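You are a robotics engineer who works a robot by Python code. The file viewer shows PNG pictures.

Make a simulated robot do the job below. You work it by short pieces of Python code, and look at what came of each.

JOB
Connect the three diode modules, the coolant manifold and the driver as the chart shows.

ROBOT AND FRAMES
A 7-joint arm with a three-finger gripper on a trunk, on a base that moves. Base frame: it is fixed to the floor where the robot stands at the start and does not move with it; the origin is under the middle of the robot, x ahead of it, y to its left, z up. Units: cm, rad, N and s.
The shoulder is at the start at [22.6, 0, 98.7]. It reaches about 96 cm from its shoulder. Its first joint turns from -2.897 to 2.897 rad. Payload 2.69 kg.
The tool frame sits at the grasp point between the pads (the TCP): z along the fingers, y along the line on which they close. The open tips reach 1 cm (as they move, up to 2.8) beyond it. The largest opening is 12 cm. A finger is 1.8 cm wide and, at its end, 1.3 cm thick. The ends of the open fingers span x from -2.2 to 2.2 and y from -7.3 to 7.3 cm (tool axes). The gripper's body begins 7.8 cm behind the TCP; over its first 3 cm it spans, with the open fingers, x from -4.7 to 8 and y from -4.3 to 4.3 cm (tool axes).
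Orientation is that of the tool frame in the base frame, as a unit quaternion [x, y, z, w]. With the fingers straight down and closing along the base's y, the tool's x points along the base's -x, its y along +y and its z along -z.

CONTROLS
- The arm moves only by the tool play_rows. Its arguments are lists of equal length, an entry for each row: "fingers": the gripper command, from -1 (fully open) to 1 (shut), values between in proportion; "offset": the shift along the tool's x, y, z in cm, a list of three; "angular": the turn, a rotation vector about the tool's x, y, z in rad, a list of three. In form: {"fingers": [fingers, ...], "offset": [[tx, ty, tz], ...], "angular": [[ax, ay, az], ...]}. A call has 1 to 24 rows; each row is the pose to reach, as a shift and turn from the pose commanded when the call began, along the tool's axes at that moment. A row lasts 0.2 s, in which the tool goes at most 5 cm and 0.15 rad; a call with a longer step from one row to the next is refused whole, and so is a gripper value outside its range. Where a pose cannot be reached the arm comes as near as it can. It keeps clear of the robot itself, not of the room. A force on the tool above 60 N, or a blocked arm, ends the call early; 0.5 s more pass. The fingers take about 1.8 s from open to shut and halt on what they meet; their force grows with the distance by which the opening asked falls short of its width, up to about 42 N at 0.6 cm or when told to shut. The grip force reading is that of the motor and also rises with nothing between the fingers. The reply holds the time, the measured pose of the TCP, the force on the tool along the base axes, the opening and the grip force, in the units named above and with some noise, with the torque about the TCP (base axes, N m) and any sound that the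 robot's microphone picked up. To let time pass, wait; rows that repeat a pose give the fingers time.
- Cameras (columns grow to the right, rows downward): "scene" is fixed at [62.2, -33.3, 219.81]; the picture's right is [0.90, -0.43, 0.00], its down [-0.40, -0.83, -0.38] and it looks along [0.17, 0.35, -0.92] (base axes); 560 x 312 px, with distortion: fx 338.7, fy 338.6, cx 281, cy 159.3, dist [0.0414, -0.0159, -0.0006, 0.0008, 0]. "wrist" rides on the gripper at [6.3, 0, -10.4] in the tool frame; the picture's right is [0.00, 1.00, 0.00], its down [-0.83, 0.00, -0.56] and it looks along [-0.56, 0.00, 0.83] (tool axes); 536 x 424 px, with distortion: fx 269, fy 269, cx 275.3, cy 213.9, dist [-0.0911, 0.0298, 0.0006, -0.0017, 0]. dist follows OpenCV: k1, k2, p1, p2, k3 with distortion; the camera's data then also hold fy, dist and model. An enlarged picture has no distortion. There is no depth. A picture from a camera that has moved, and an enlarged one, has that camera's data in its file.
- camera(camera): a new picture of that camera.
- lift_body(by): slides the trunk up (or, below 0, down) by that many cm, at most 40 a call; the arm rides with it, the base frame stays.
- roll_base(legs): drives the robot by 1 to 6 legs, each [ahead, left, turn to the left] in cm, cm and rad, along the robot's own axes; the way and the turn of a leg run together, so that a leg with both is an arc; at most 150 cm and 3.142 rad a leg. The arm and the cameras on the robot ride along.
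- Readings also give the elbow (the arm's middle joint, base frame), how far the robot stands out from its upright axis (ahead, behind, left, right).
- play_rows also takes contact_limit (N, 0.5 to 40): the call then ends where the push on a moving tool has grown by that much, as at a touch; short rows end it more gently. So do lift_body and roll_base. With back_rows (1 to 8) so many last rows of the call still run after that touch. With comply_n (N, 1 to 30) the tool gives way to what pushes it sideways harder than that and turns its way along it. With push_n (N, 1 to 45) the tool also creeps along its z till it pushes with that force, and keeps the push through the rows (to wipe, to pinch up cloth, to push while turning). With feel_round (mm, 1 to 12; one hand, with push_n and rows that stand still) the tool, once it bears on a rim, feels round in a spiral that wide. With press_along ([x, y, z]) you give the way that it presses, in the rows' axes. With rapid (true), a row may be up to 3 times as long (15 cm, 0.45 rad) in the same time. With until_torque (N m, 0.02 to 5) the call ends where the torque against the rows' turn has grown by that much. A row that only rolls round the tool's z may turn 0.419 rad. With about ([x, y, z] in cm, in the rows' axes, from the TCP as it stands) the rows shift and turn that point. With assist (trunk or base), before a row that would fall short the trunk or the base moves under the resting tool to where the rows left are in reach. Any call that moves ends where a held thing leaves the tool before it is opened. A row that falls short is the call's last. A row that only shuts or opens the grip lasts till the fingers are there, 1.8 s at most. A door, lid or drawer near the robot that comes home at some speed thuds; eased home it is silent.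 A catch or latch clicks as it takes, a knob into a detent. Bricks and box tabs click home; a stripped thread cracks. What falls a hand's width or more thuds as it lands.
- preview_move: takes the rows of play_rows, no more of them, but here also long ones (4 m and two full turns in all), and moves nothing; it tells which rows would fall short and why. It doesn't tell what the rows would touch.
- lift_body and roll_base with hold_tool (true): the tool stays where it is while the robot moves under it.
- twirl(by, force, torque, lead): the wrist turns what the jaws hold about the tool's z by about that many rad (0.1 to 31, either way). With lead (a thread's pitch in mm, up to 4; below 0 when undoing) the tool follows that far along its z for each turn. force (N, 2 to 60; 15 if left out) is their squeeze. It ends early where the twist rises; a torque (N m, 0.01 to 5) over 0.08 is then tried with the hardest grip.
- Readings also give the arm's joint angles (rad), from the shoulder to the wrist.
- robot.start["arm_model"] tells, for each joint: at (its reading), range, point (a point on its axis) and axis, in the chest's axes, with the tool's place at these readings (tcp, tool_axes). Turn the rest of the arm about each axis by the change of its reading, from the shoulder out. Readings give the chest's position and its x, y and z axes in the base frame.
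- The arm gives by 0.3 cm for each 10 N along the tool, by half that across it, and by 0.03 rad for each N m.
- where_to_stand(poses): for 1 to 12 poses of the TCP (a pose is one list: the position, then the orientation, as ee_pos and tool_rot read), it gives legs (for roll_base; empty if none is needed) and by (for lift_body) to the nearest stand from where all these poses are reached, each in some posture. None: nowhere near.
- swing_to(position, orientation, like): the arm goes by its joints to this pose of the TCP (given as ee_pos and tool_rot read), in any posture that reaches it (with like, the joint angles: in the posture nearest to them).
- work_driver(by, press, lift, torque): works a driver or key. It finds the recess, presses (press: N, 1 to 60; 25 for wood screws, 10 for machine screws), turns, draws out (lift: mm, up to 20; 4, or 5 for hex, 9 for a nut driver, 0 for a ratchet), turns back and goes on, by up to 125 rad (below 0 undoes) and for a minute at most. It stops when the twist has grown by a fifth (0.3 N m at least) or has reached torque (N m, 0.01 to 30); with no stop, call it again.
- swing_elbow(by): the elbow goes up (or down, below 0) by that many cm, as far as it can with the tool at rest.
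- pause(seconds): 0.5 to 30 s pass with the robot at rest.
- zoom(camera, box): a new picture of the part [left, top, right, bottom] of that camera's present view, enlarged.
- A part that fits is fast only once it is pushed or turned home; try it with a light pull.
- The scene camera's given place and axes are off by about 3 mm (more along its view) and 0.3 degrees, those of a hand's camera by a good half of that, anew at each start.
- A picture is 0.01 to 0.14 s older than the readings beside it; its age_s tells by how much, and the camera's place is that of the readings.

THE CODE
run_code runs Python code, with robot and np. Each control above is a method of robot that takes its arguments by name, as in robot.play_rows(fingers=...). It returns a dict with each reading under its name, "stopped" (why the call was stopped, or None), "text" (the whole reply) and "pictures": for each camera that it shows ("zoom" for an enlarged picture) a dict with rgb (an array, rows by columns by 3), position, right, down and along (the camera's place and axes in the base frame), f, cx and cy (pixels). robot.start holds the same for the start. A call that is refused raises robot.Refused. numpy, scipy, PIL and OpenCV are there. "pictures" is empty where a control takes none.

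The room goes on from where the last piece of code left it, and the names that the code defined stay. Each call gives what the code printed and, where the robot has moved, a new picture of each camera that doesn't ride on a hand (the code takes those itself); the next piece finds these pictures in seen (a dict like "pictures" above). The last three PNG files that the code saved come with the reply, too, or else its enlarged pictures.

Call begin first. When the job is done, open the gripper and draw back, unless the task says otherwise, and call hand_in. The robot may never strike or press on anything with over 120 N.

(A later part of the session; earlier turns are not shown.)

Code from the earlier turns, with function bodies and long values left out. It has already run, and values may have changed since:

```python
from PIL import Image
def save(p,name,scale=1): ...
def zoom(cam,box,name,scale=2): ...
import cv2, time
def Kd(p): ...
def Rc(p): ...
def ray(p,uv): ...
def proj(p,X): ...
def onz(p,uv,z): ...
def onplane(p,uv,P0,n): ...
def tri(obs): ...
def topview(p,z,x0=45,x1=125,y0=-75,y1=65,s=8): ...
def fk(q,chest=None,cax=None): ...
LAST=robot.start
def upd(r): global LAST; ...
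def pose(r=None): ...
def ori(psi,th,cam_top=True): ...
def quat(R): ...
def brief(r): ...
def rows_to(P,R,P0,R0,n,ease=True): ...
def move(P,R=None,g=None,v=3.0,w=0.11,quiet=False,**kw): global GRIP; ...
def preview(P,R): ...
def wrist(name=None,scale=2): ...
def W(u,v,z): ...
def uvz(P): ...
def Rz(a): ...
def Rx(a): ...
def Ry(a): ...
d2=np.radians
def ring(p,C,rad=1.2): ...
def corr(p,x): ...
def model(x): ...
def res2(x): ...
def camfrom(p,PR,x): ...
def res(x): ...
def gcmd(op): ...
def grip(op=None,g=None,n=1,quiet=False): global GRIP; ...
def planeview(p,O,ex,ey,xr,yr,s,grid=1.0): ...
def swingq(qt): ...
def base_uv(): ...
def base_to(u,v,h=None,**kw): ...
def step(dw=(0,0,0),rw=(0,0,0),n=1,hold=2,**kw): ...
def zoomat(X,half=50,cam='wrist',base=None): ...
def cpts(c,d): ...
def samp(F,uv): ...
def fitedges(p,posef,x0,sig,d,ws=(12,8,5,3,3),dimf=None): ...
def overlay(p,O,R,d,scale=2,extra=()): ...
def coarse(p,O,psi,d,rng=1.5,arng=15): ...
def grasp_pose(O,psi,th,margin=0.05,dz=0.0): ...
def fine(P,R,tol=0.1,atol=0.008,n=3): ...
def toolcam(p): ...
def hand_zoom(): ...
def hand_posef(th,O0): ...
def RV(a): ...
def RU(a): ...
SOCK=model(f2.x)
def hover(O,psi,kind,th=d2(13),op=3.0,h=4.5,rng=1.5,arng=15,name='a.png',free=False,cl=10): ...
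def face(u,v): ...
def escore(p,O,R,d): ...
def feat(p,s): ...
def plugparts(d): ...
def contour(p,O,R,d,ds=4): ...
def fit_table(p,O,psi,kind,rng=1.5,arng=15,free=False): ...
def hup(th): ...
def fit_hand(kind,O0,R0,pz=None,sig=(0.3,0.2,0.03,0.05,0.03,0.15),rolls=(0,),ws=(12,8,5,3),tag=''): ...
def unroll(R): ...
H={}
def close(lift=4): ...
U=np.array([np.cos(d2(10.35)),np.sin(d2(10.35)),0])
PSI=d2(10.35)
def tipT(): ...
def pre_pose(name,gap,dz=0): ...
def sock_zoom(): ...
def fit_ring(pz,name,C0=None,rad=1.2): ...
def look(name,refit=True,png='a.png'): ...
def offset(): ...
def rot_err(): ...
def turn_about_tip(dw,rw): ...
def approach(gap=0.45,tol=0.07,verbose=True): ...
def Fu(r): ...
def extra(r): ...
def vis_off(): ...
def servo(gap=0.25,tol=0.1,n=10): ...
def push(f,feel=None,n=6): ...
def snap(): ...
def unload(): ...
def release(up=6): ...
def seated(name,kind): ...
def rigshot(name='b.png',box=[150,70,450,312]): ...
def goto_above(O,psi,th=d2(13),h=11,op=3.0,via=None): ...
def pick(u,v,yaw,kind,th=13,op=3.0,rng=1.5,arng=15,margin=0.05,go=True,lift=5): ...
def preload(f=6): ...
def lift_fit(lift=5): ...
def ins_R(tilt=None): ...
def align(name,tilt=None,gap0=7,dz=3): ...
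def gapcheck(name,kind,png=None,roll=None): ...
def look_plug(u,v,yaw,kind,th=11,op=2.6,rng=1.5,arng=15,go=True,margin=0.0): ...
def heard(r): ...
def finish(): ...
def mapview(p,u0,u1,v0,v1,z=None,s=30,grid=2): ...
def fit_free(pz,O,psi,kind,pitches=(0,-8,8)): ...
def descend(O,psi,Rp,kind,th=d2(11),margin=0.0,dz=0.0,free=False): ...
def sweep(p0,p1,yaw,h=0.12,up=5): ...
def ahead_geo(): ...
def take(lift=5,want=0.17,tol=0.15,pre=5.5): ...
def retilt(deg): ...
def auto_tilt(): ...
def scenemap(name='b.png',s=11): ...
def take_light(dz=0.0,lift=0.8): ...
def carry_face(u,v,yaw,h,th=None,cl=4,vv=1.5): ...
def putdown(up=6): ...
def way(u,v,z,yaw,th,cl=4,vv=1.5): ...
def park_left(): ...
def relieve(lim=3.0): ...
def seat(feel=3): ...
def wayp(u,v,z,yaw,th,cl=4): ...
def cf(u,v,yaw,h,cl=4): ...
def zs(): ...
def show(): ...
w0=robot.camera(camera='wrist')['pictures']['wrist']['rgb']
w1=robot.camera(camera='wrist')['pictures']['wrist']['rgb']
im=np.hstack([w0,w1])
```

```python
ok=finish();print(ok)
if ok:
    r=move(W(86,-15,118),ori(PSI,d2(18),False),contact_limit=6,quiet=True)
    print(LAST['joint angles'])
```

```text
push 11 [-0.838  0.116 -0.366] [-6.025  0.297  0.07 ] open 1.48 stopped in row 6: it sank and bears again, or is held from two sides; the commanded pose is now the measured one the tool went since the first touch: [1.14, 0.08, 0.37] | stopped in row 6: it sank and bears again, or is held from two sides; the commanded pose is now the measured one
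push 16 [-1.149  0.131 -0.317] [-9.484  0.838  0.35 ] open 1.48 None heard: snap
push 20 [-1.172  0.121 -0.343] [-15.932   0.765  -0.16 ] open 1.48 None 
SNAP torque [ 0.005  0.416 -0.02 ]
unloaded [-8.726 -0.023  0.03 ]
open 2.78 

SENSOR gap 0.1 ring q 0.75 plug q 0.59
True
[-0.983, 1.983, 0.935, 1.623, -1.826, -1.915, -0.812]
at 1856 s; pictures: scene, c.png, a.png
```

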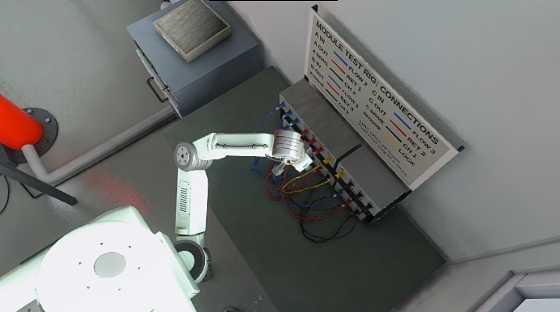

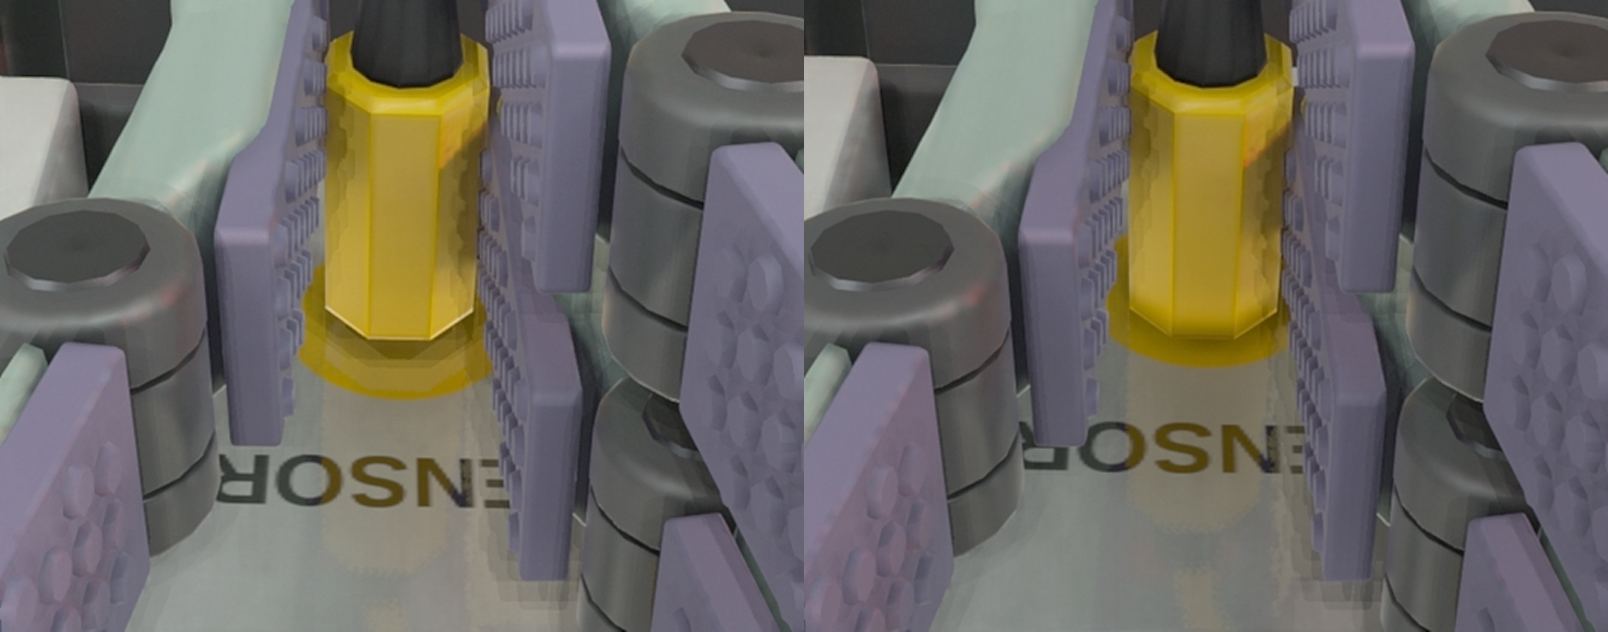

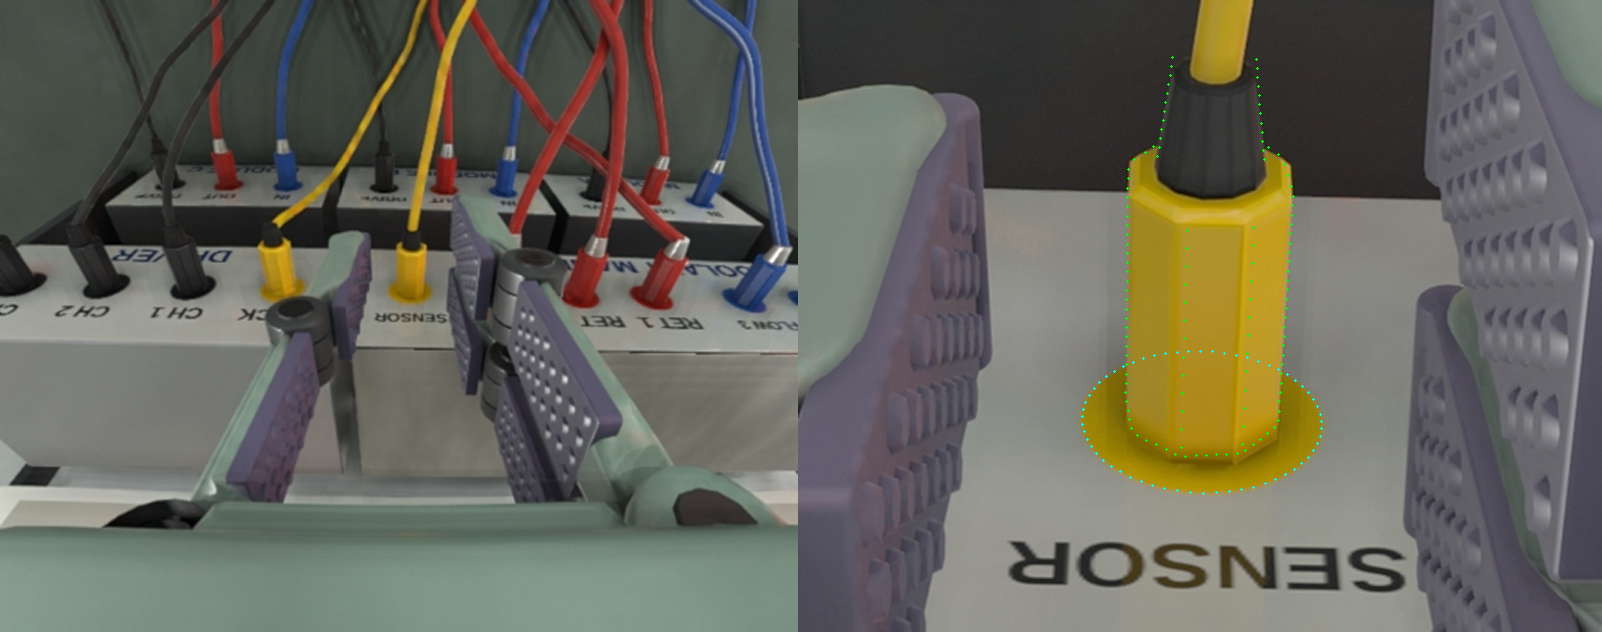

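```python
KIND={}
for n in SOCK:
    KIND[n]='blue' if ('_IN' in n or 'FLOW' in n) else 'red' if ('_OUT' in n or 'RET' in n) else 'yellow' if n in('SENSOR','LOCK') else 'black'
r=move(W(89,-15,115),ori(PSI,d2(5),False),g=-1,contact_limit=6,quiet=True);grip(11.5,quiet=True)
tiles={}
def shots(names):
    p=wrist()
    for n in names:
        low='_' in n
        z=zoomat(SOCK[n]-U*1.5,26 if low else 42,base=p)
        im=cv2.resize(z['rgb'],(380,300),interpolation=cv2.INTER_AREA)
        im=(255*(im/255.)**0.8).astype(np.uint8);cv2.putText(im,n,(5,20),0,0.7,(0,255,0),2);tiles[n]=im
    return p
p=shots(['RET2','RET3','SENSOR','LOCK','B_IN','B_OUT','B_DRIVE'])
save(p,'a.png',2)
Image.fromarray(np.vstack([np.hstack([tiles[n] for n in ('RET2','RET3','SENSOR','LOCK')]),np.hstack([tiles[n] for n in ('B_IN','B_OUT','B_DRIVE','B_DRIVE')])])).save('b.png')
```

```text
at 1859 s; pictures: scene, a.png, b.png
```

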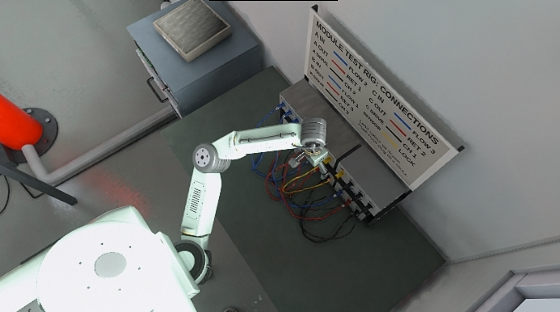

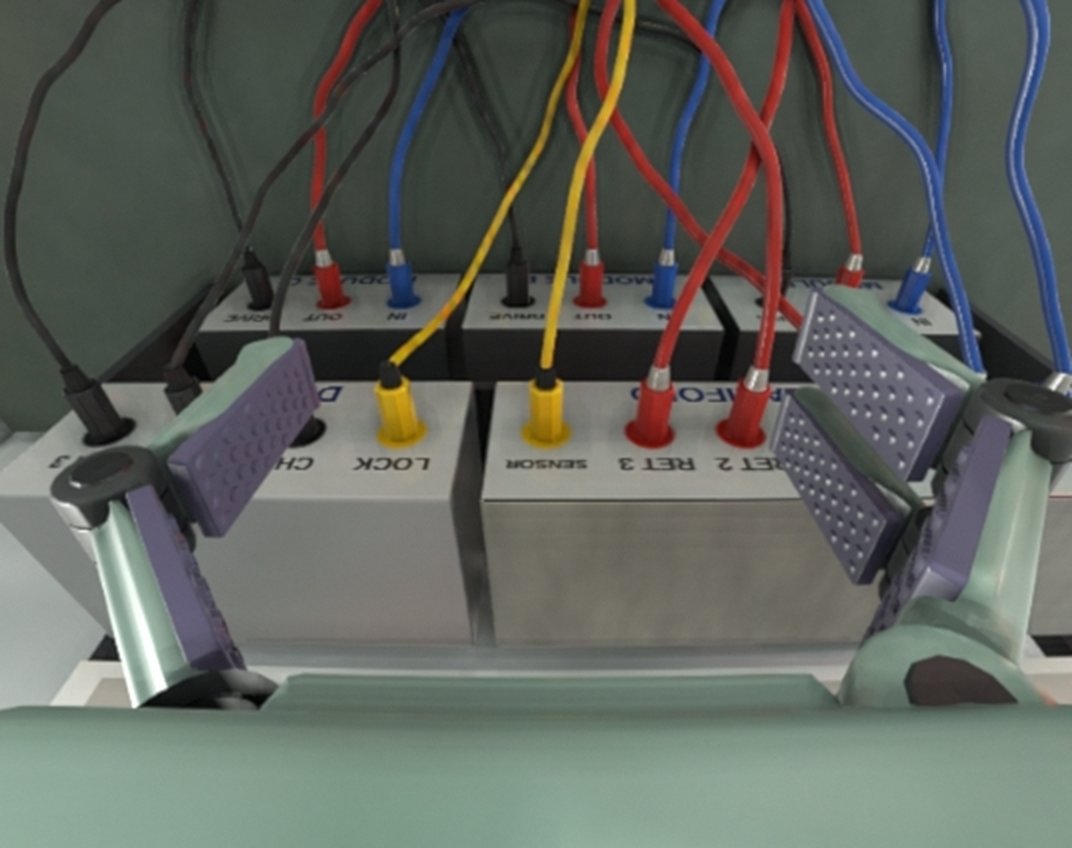

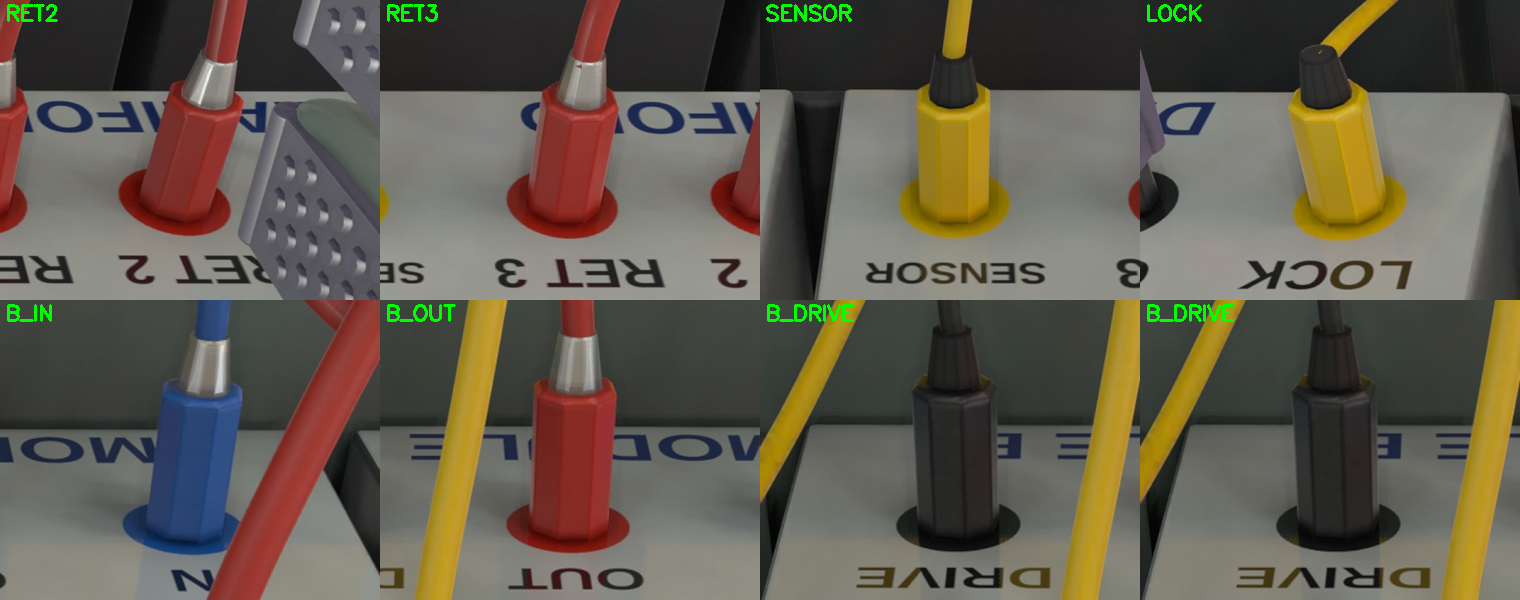

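```python
r=move(W(89,-23,115),ori(PSI,d2(5),False),contact_limit=6,quiet=True)
shots(['LOCK','C_IN','CH1']);g=gapcheck('LOCK','yellow','c.png')
r=move(W(89,-32.5,115),ori(PSI,d2(5),False),contact_limit=6,quiet=True)
p=shots(['CH2','CH3','C_OUT','C_DRIVE'])
r=move(W(87,-10,116),ori(PSI,d2(10),False),contact_limit=6,quiet=True)
base_to(14,-6,contact_limit=6)
r=move(W(89,1,115),ori(PSI,d2(5),False),contact_limit=6,quiet=True)
p=shots(['RET1','FLOW3','A_DRIVE','A_OUT'])
r=move(W(89,11,115),ori(PSI,d2(5),False),contact_limit=6,quiet=True)
p=shots(['FLOW1','FLOW2','A_IN'])
rows=[('FLOW1','FLOW2','FLOW3','RET1'),('LOCK','CH1','CH2','CH3'),('A_IN','A_OUT','A_DRIVE','SENSOR'),('C_IN','C_OUT','C_DRIVE','B_DRIVE')]
Image.fromarray(np.vstack([np.hstack([tiles[n] for n in r_]) for r_ in rows])).save('b.png')
save(p,'a.png',1.6)
```

```text
LOCK gap 0.17 ring q 0.75 plug q 0.59
t=1879.0 p=[83.56, 17.91, 115.6] F=[0.3, 0.4, -0.5] open=11.45 g=0.1 q=[-0.995, 1.957, 1.002, 1.501, -1.848, -1.986, -0.674] el=[52.47, 30.25, 119.01]
  base (array([14.264, -5.502]), 0.18) tool [ 85.418   2.606 115.6  ]
at 1885 s; pictures: scene, c.png, b.png, a.png
```

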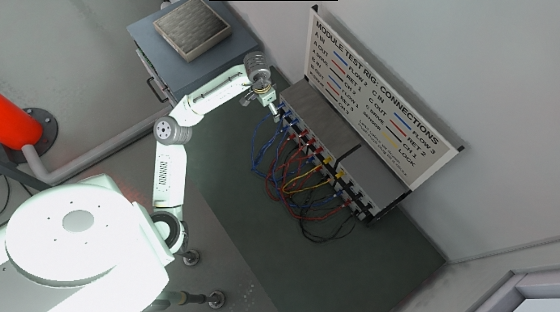

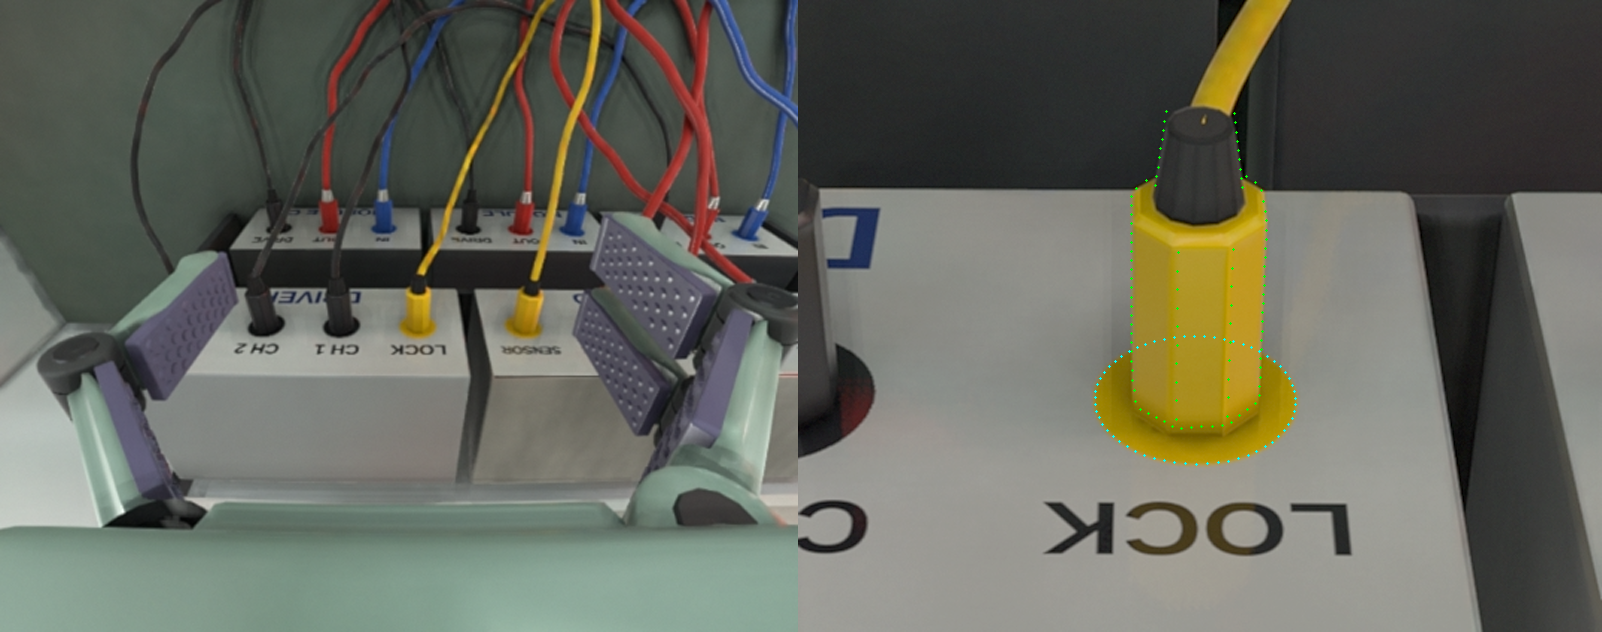

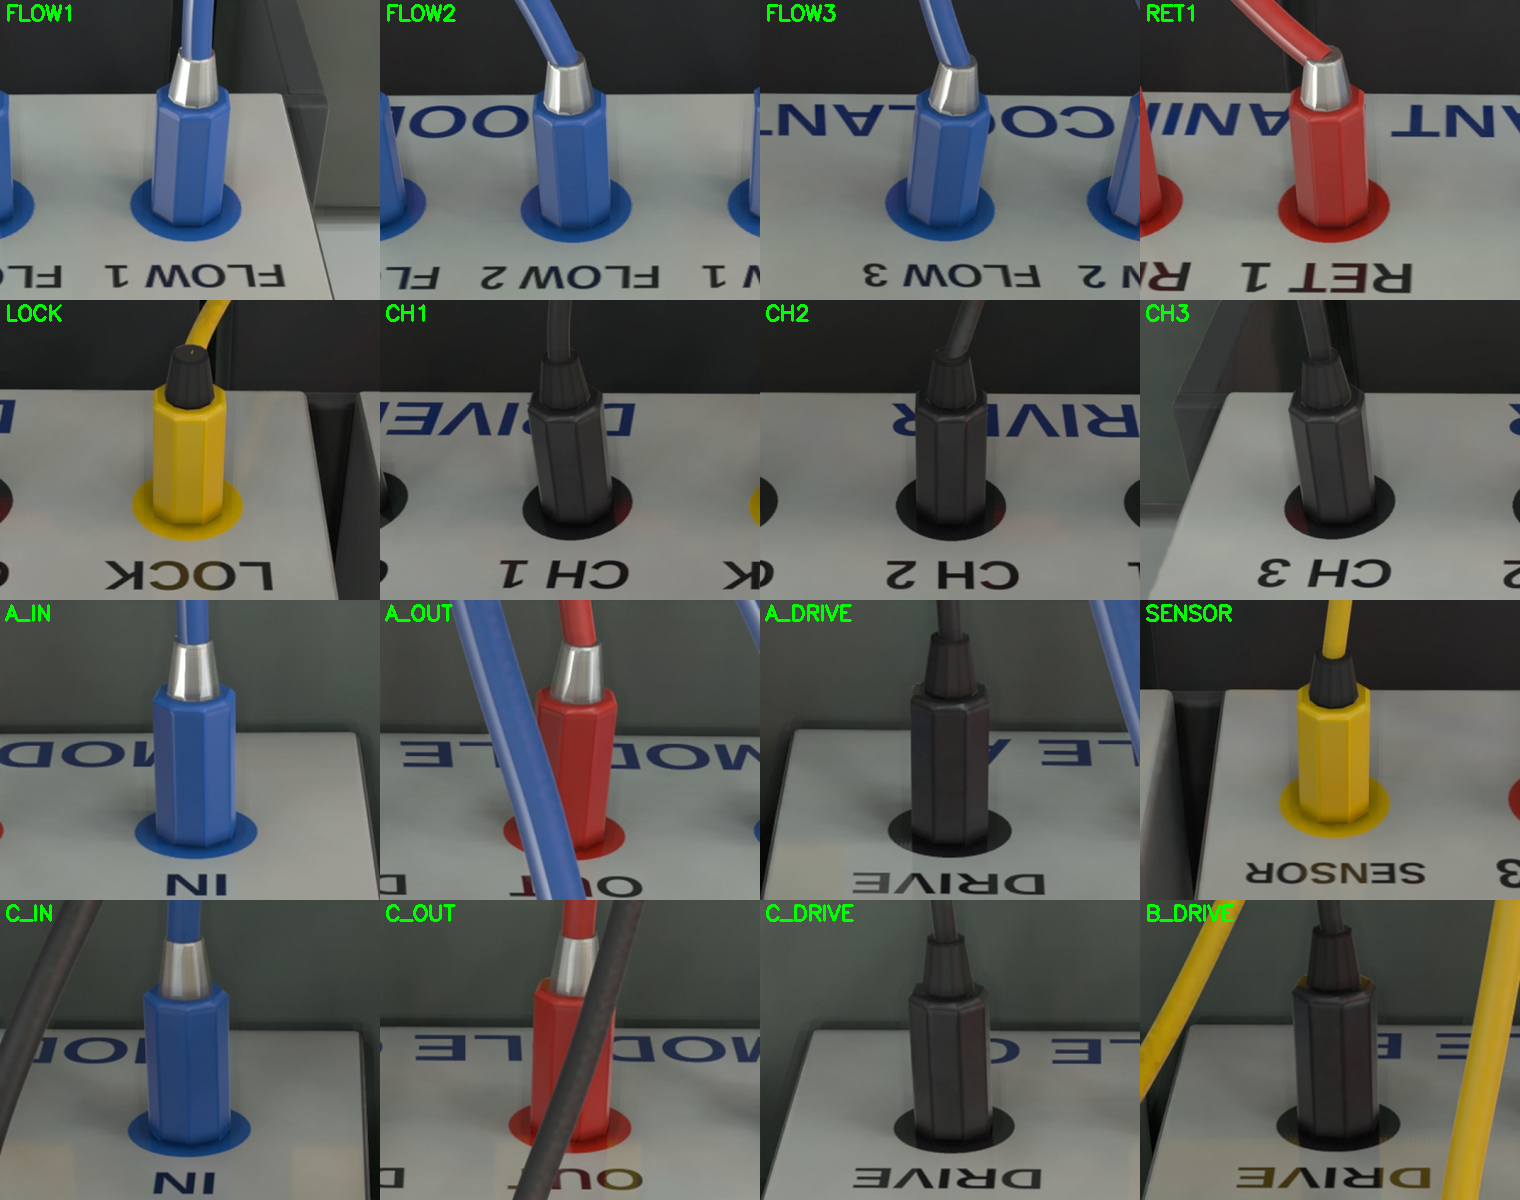

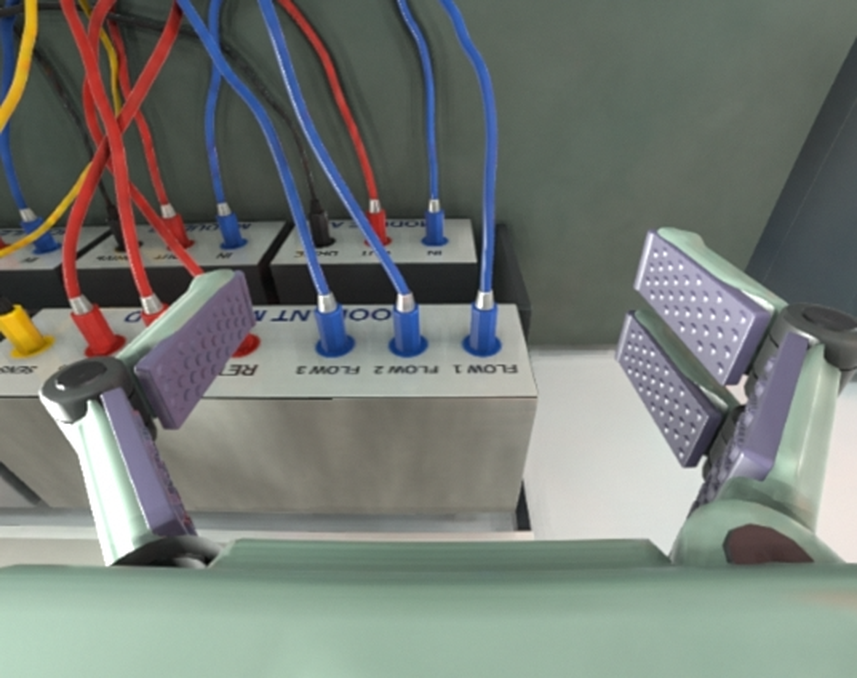

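```python
r=move(W(82,14,117),ori(PSI,d2(15),False),contact_limit=6,quiet=True)
base_to(0,-1,contact_limit=6)
r=upd(robot.pause(seconds=3));print(r['text'][-300:])
z=robot.zoom(camera='scene',box=[295,0,475,200])['pictures']['zoom']
im=Image.fromarray(z['rgb']).rotate(45,expand=True,resample=Image.BICUBIC);im.resize((int(im.width*2),int(im.height*2)),Image.LANCZOS).save('a.png')
za=robot.zoom(camera='scene',box=[235,100,335,200])['pictures']['zoom']['rgb']
zb=robot.zoom(camera='scene',box=[270,150,370,250])['pictures']['zoom']['rgb']
for nm,zz in (('b.png',za),('c.png',zb)):
    im=(255*(zz/255.)**0.7).astype(np.uint8);Image.fromarray(im).resize((im.shape[1]*3,im.shape[0]*3),Image.LANCZOS).save(nm)
print(za.shape)
```

```text
t=1892.4 p=[62.95, 30.36, 116.95] F=[-0.3, -0.7, 0.3] open=11.45 g=0.1 q=[-1.283, 1.936, 0.948, 1.539, -1.864, -1.923, -0.445] el=[28.32, 35.47, 118.28]
  base (array([-0.591, -0.898]), 0.188) tool [ 67.38   18.556 116.95 ]
948, 1.539, -1.864, -1.923, -0.445]
elbow: [28.32, 35.47, 118.28]
trunk travel left (down, up): [-61.3, 0.0]
robot x, y, heading: [-0.4, -0.99, 0.188]
stands out: [70.3, 30.6, 37.4, 30.6]
chest position: [12.29, 1.09, 103.64]
chest axes: [[0.983, 0.1837, 0.0], [-0.1837, 0.983, 0.0], [0.0, 0.0, 1.0]]
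(312, 560, 3)
at 1895 s; pictures: scene, a.png, b.png, c.png
```

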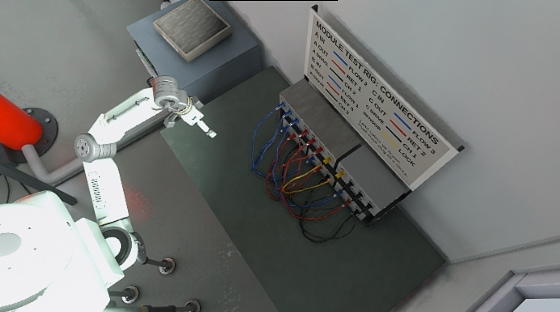

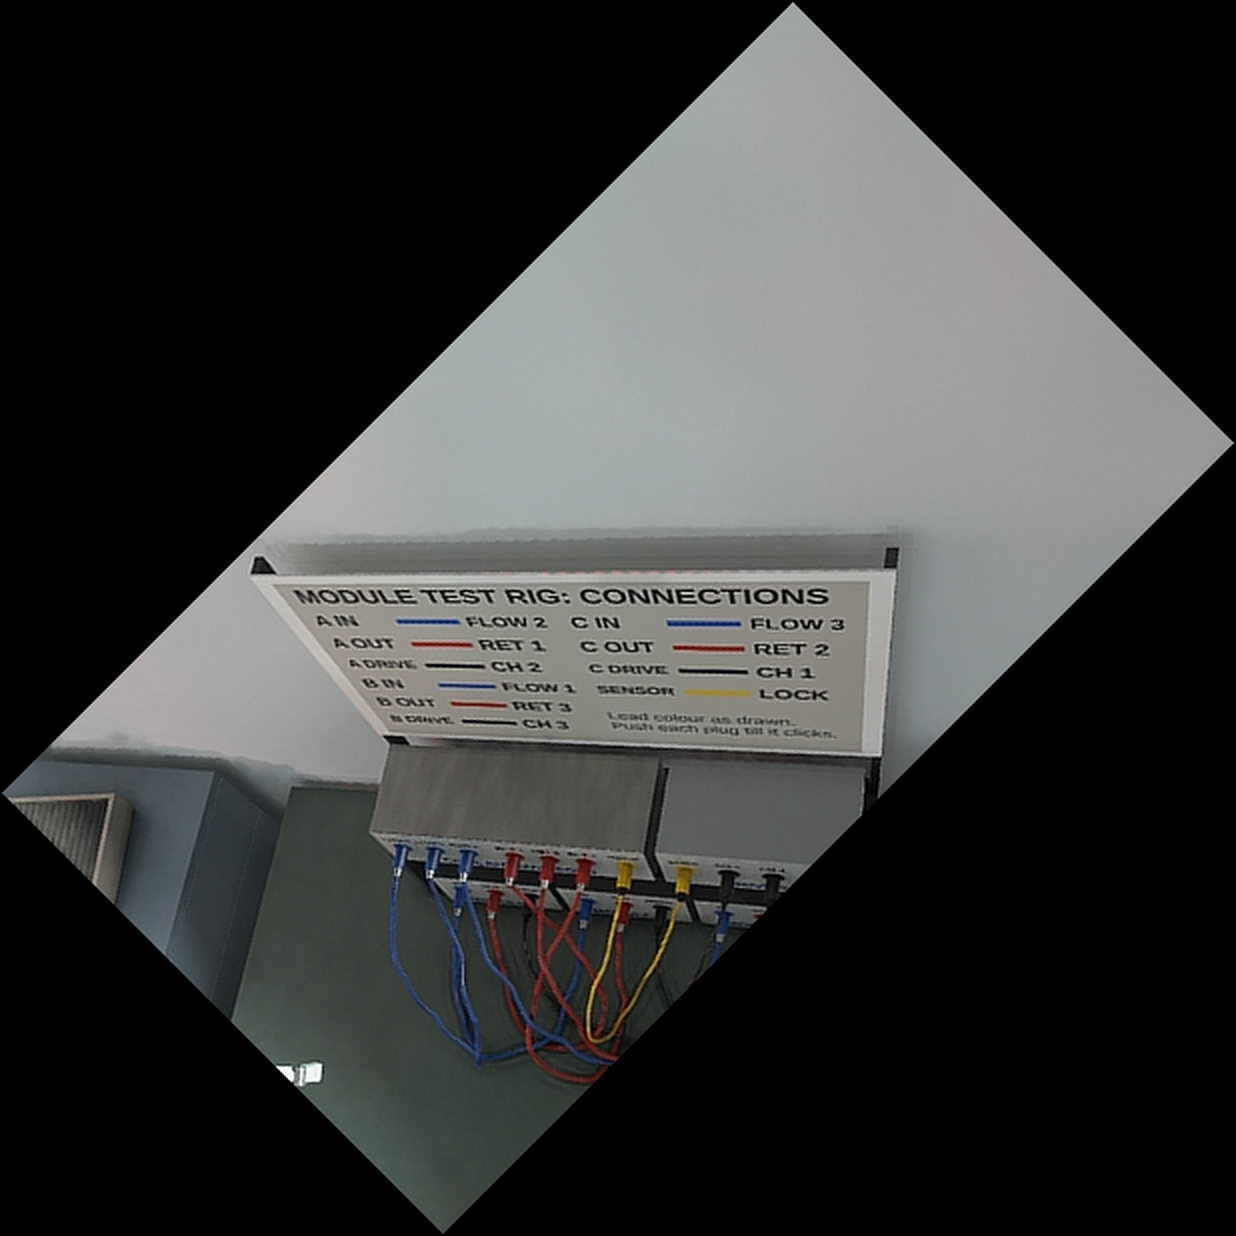

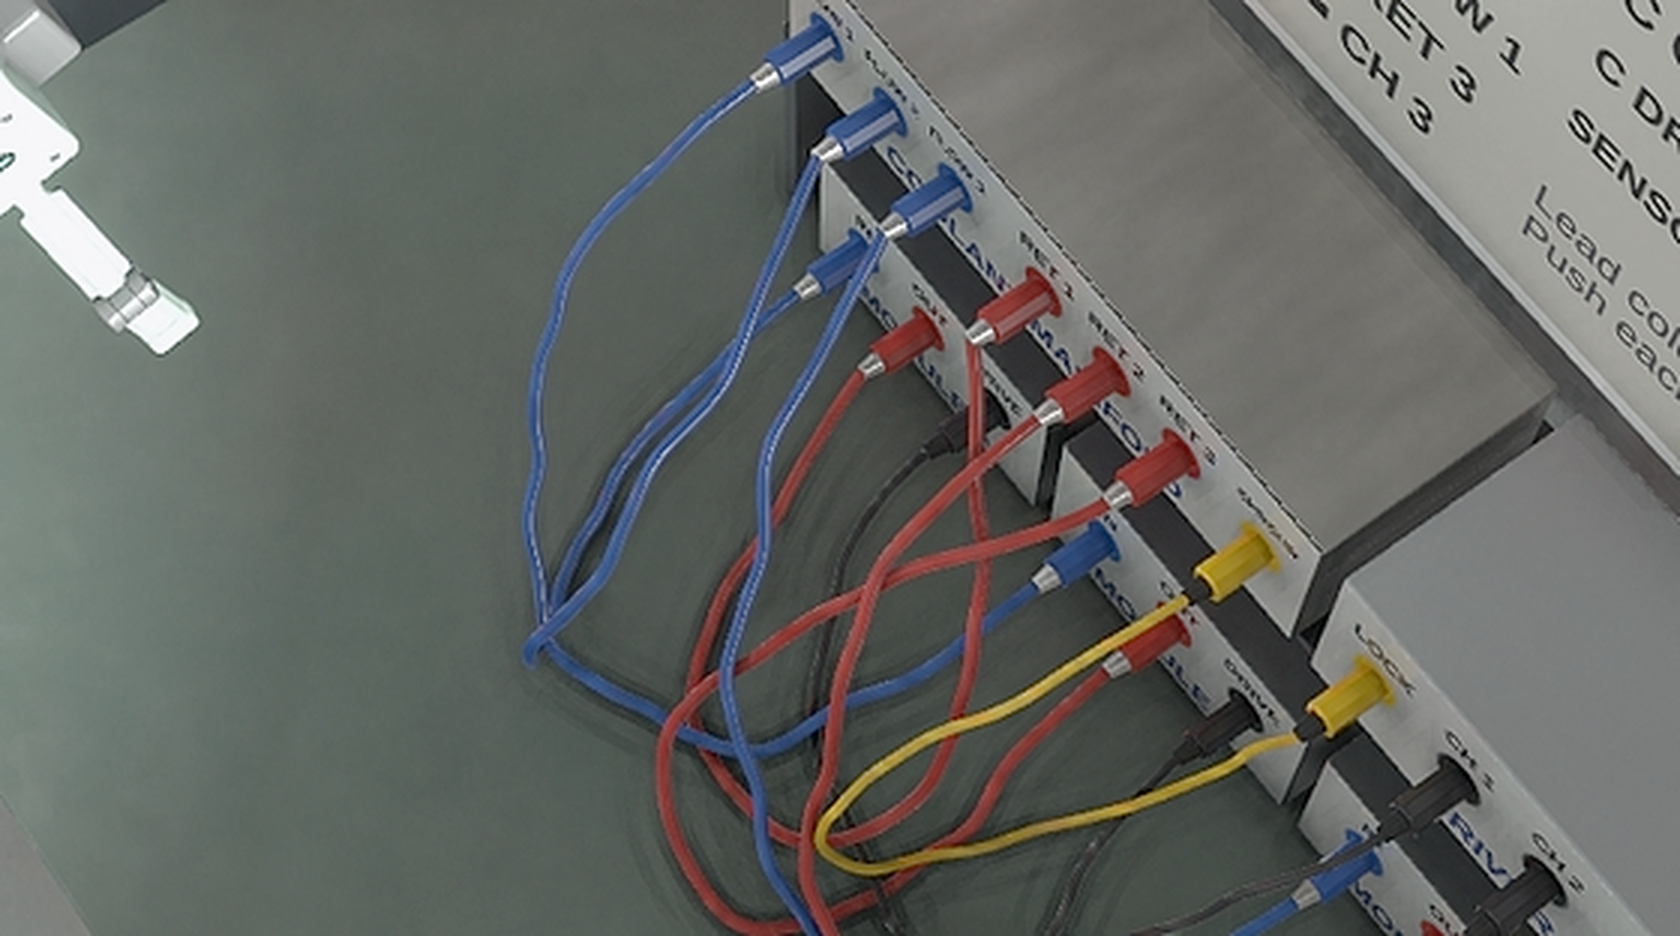

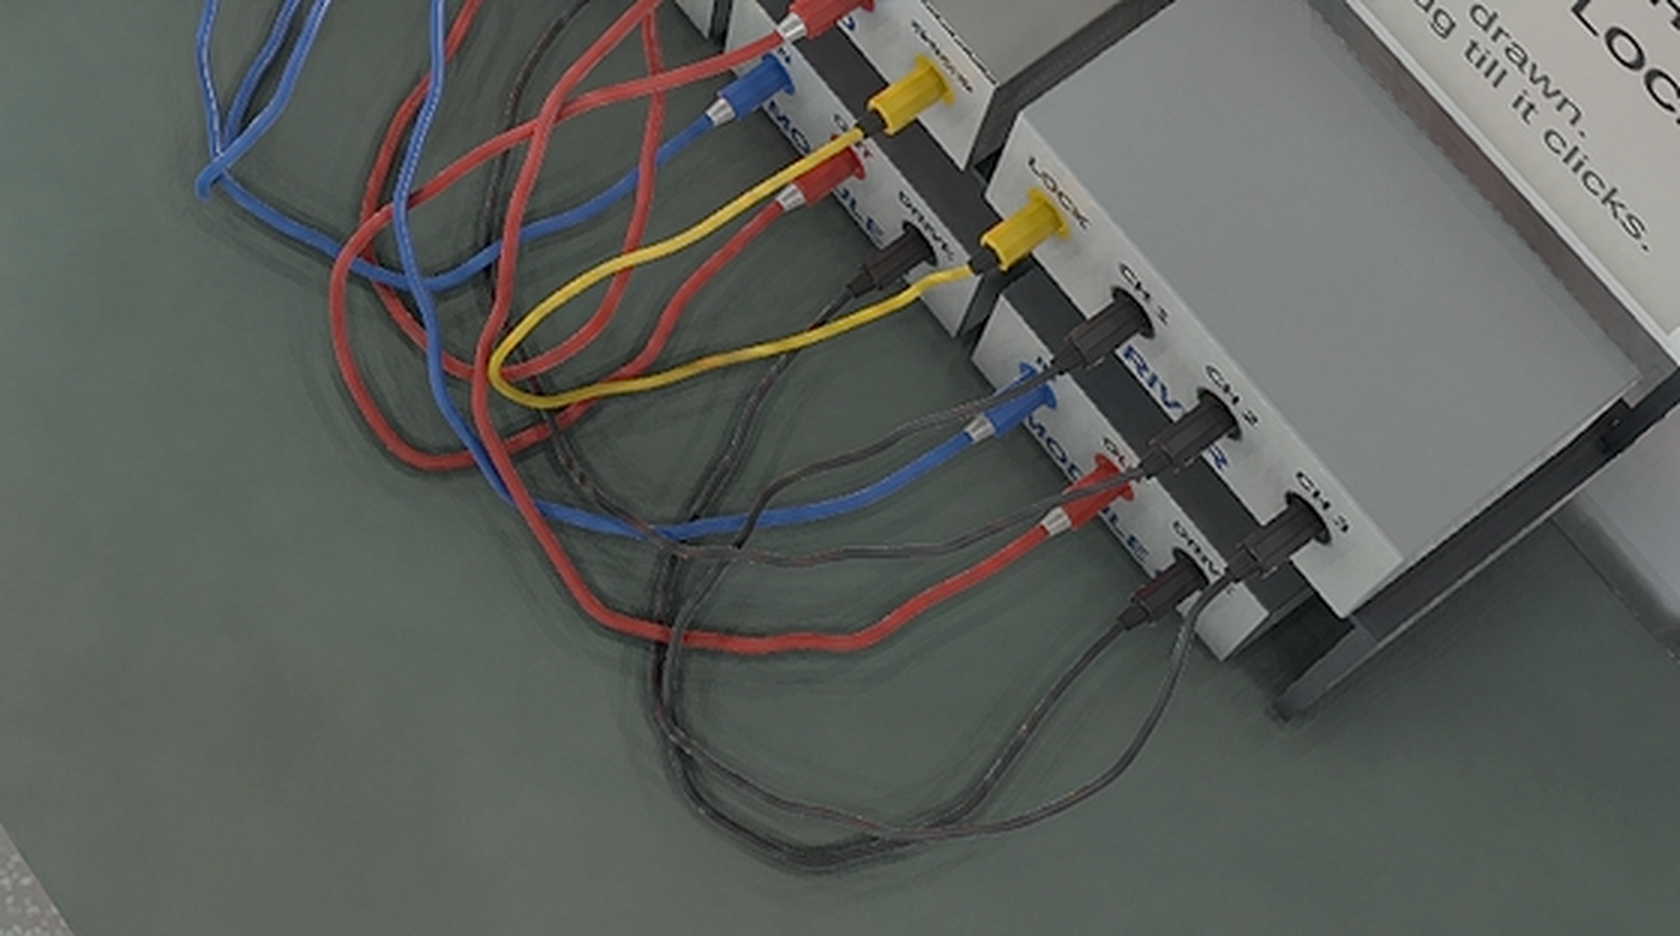

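Request:
hand_in()

```text
Handed in.
```

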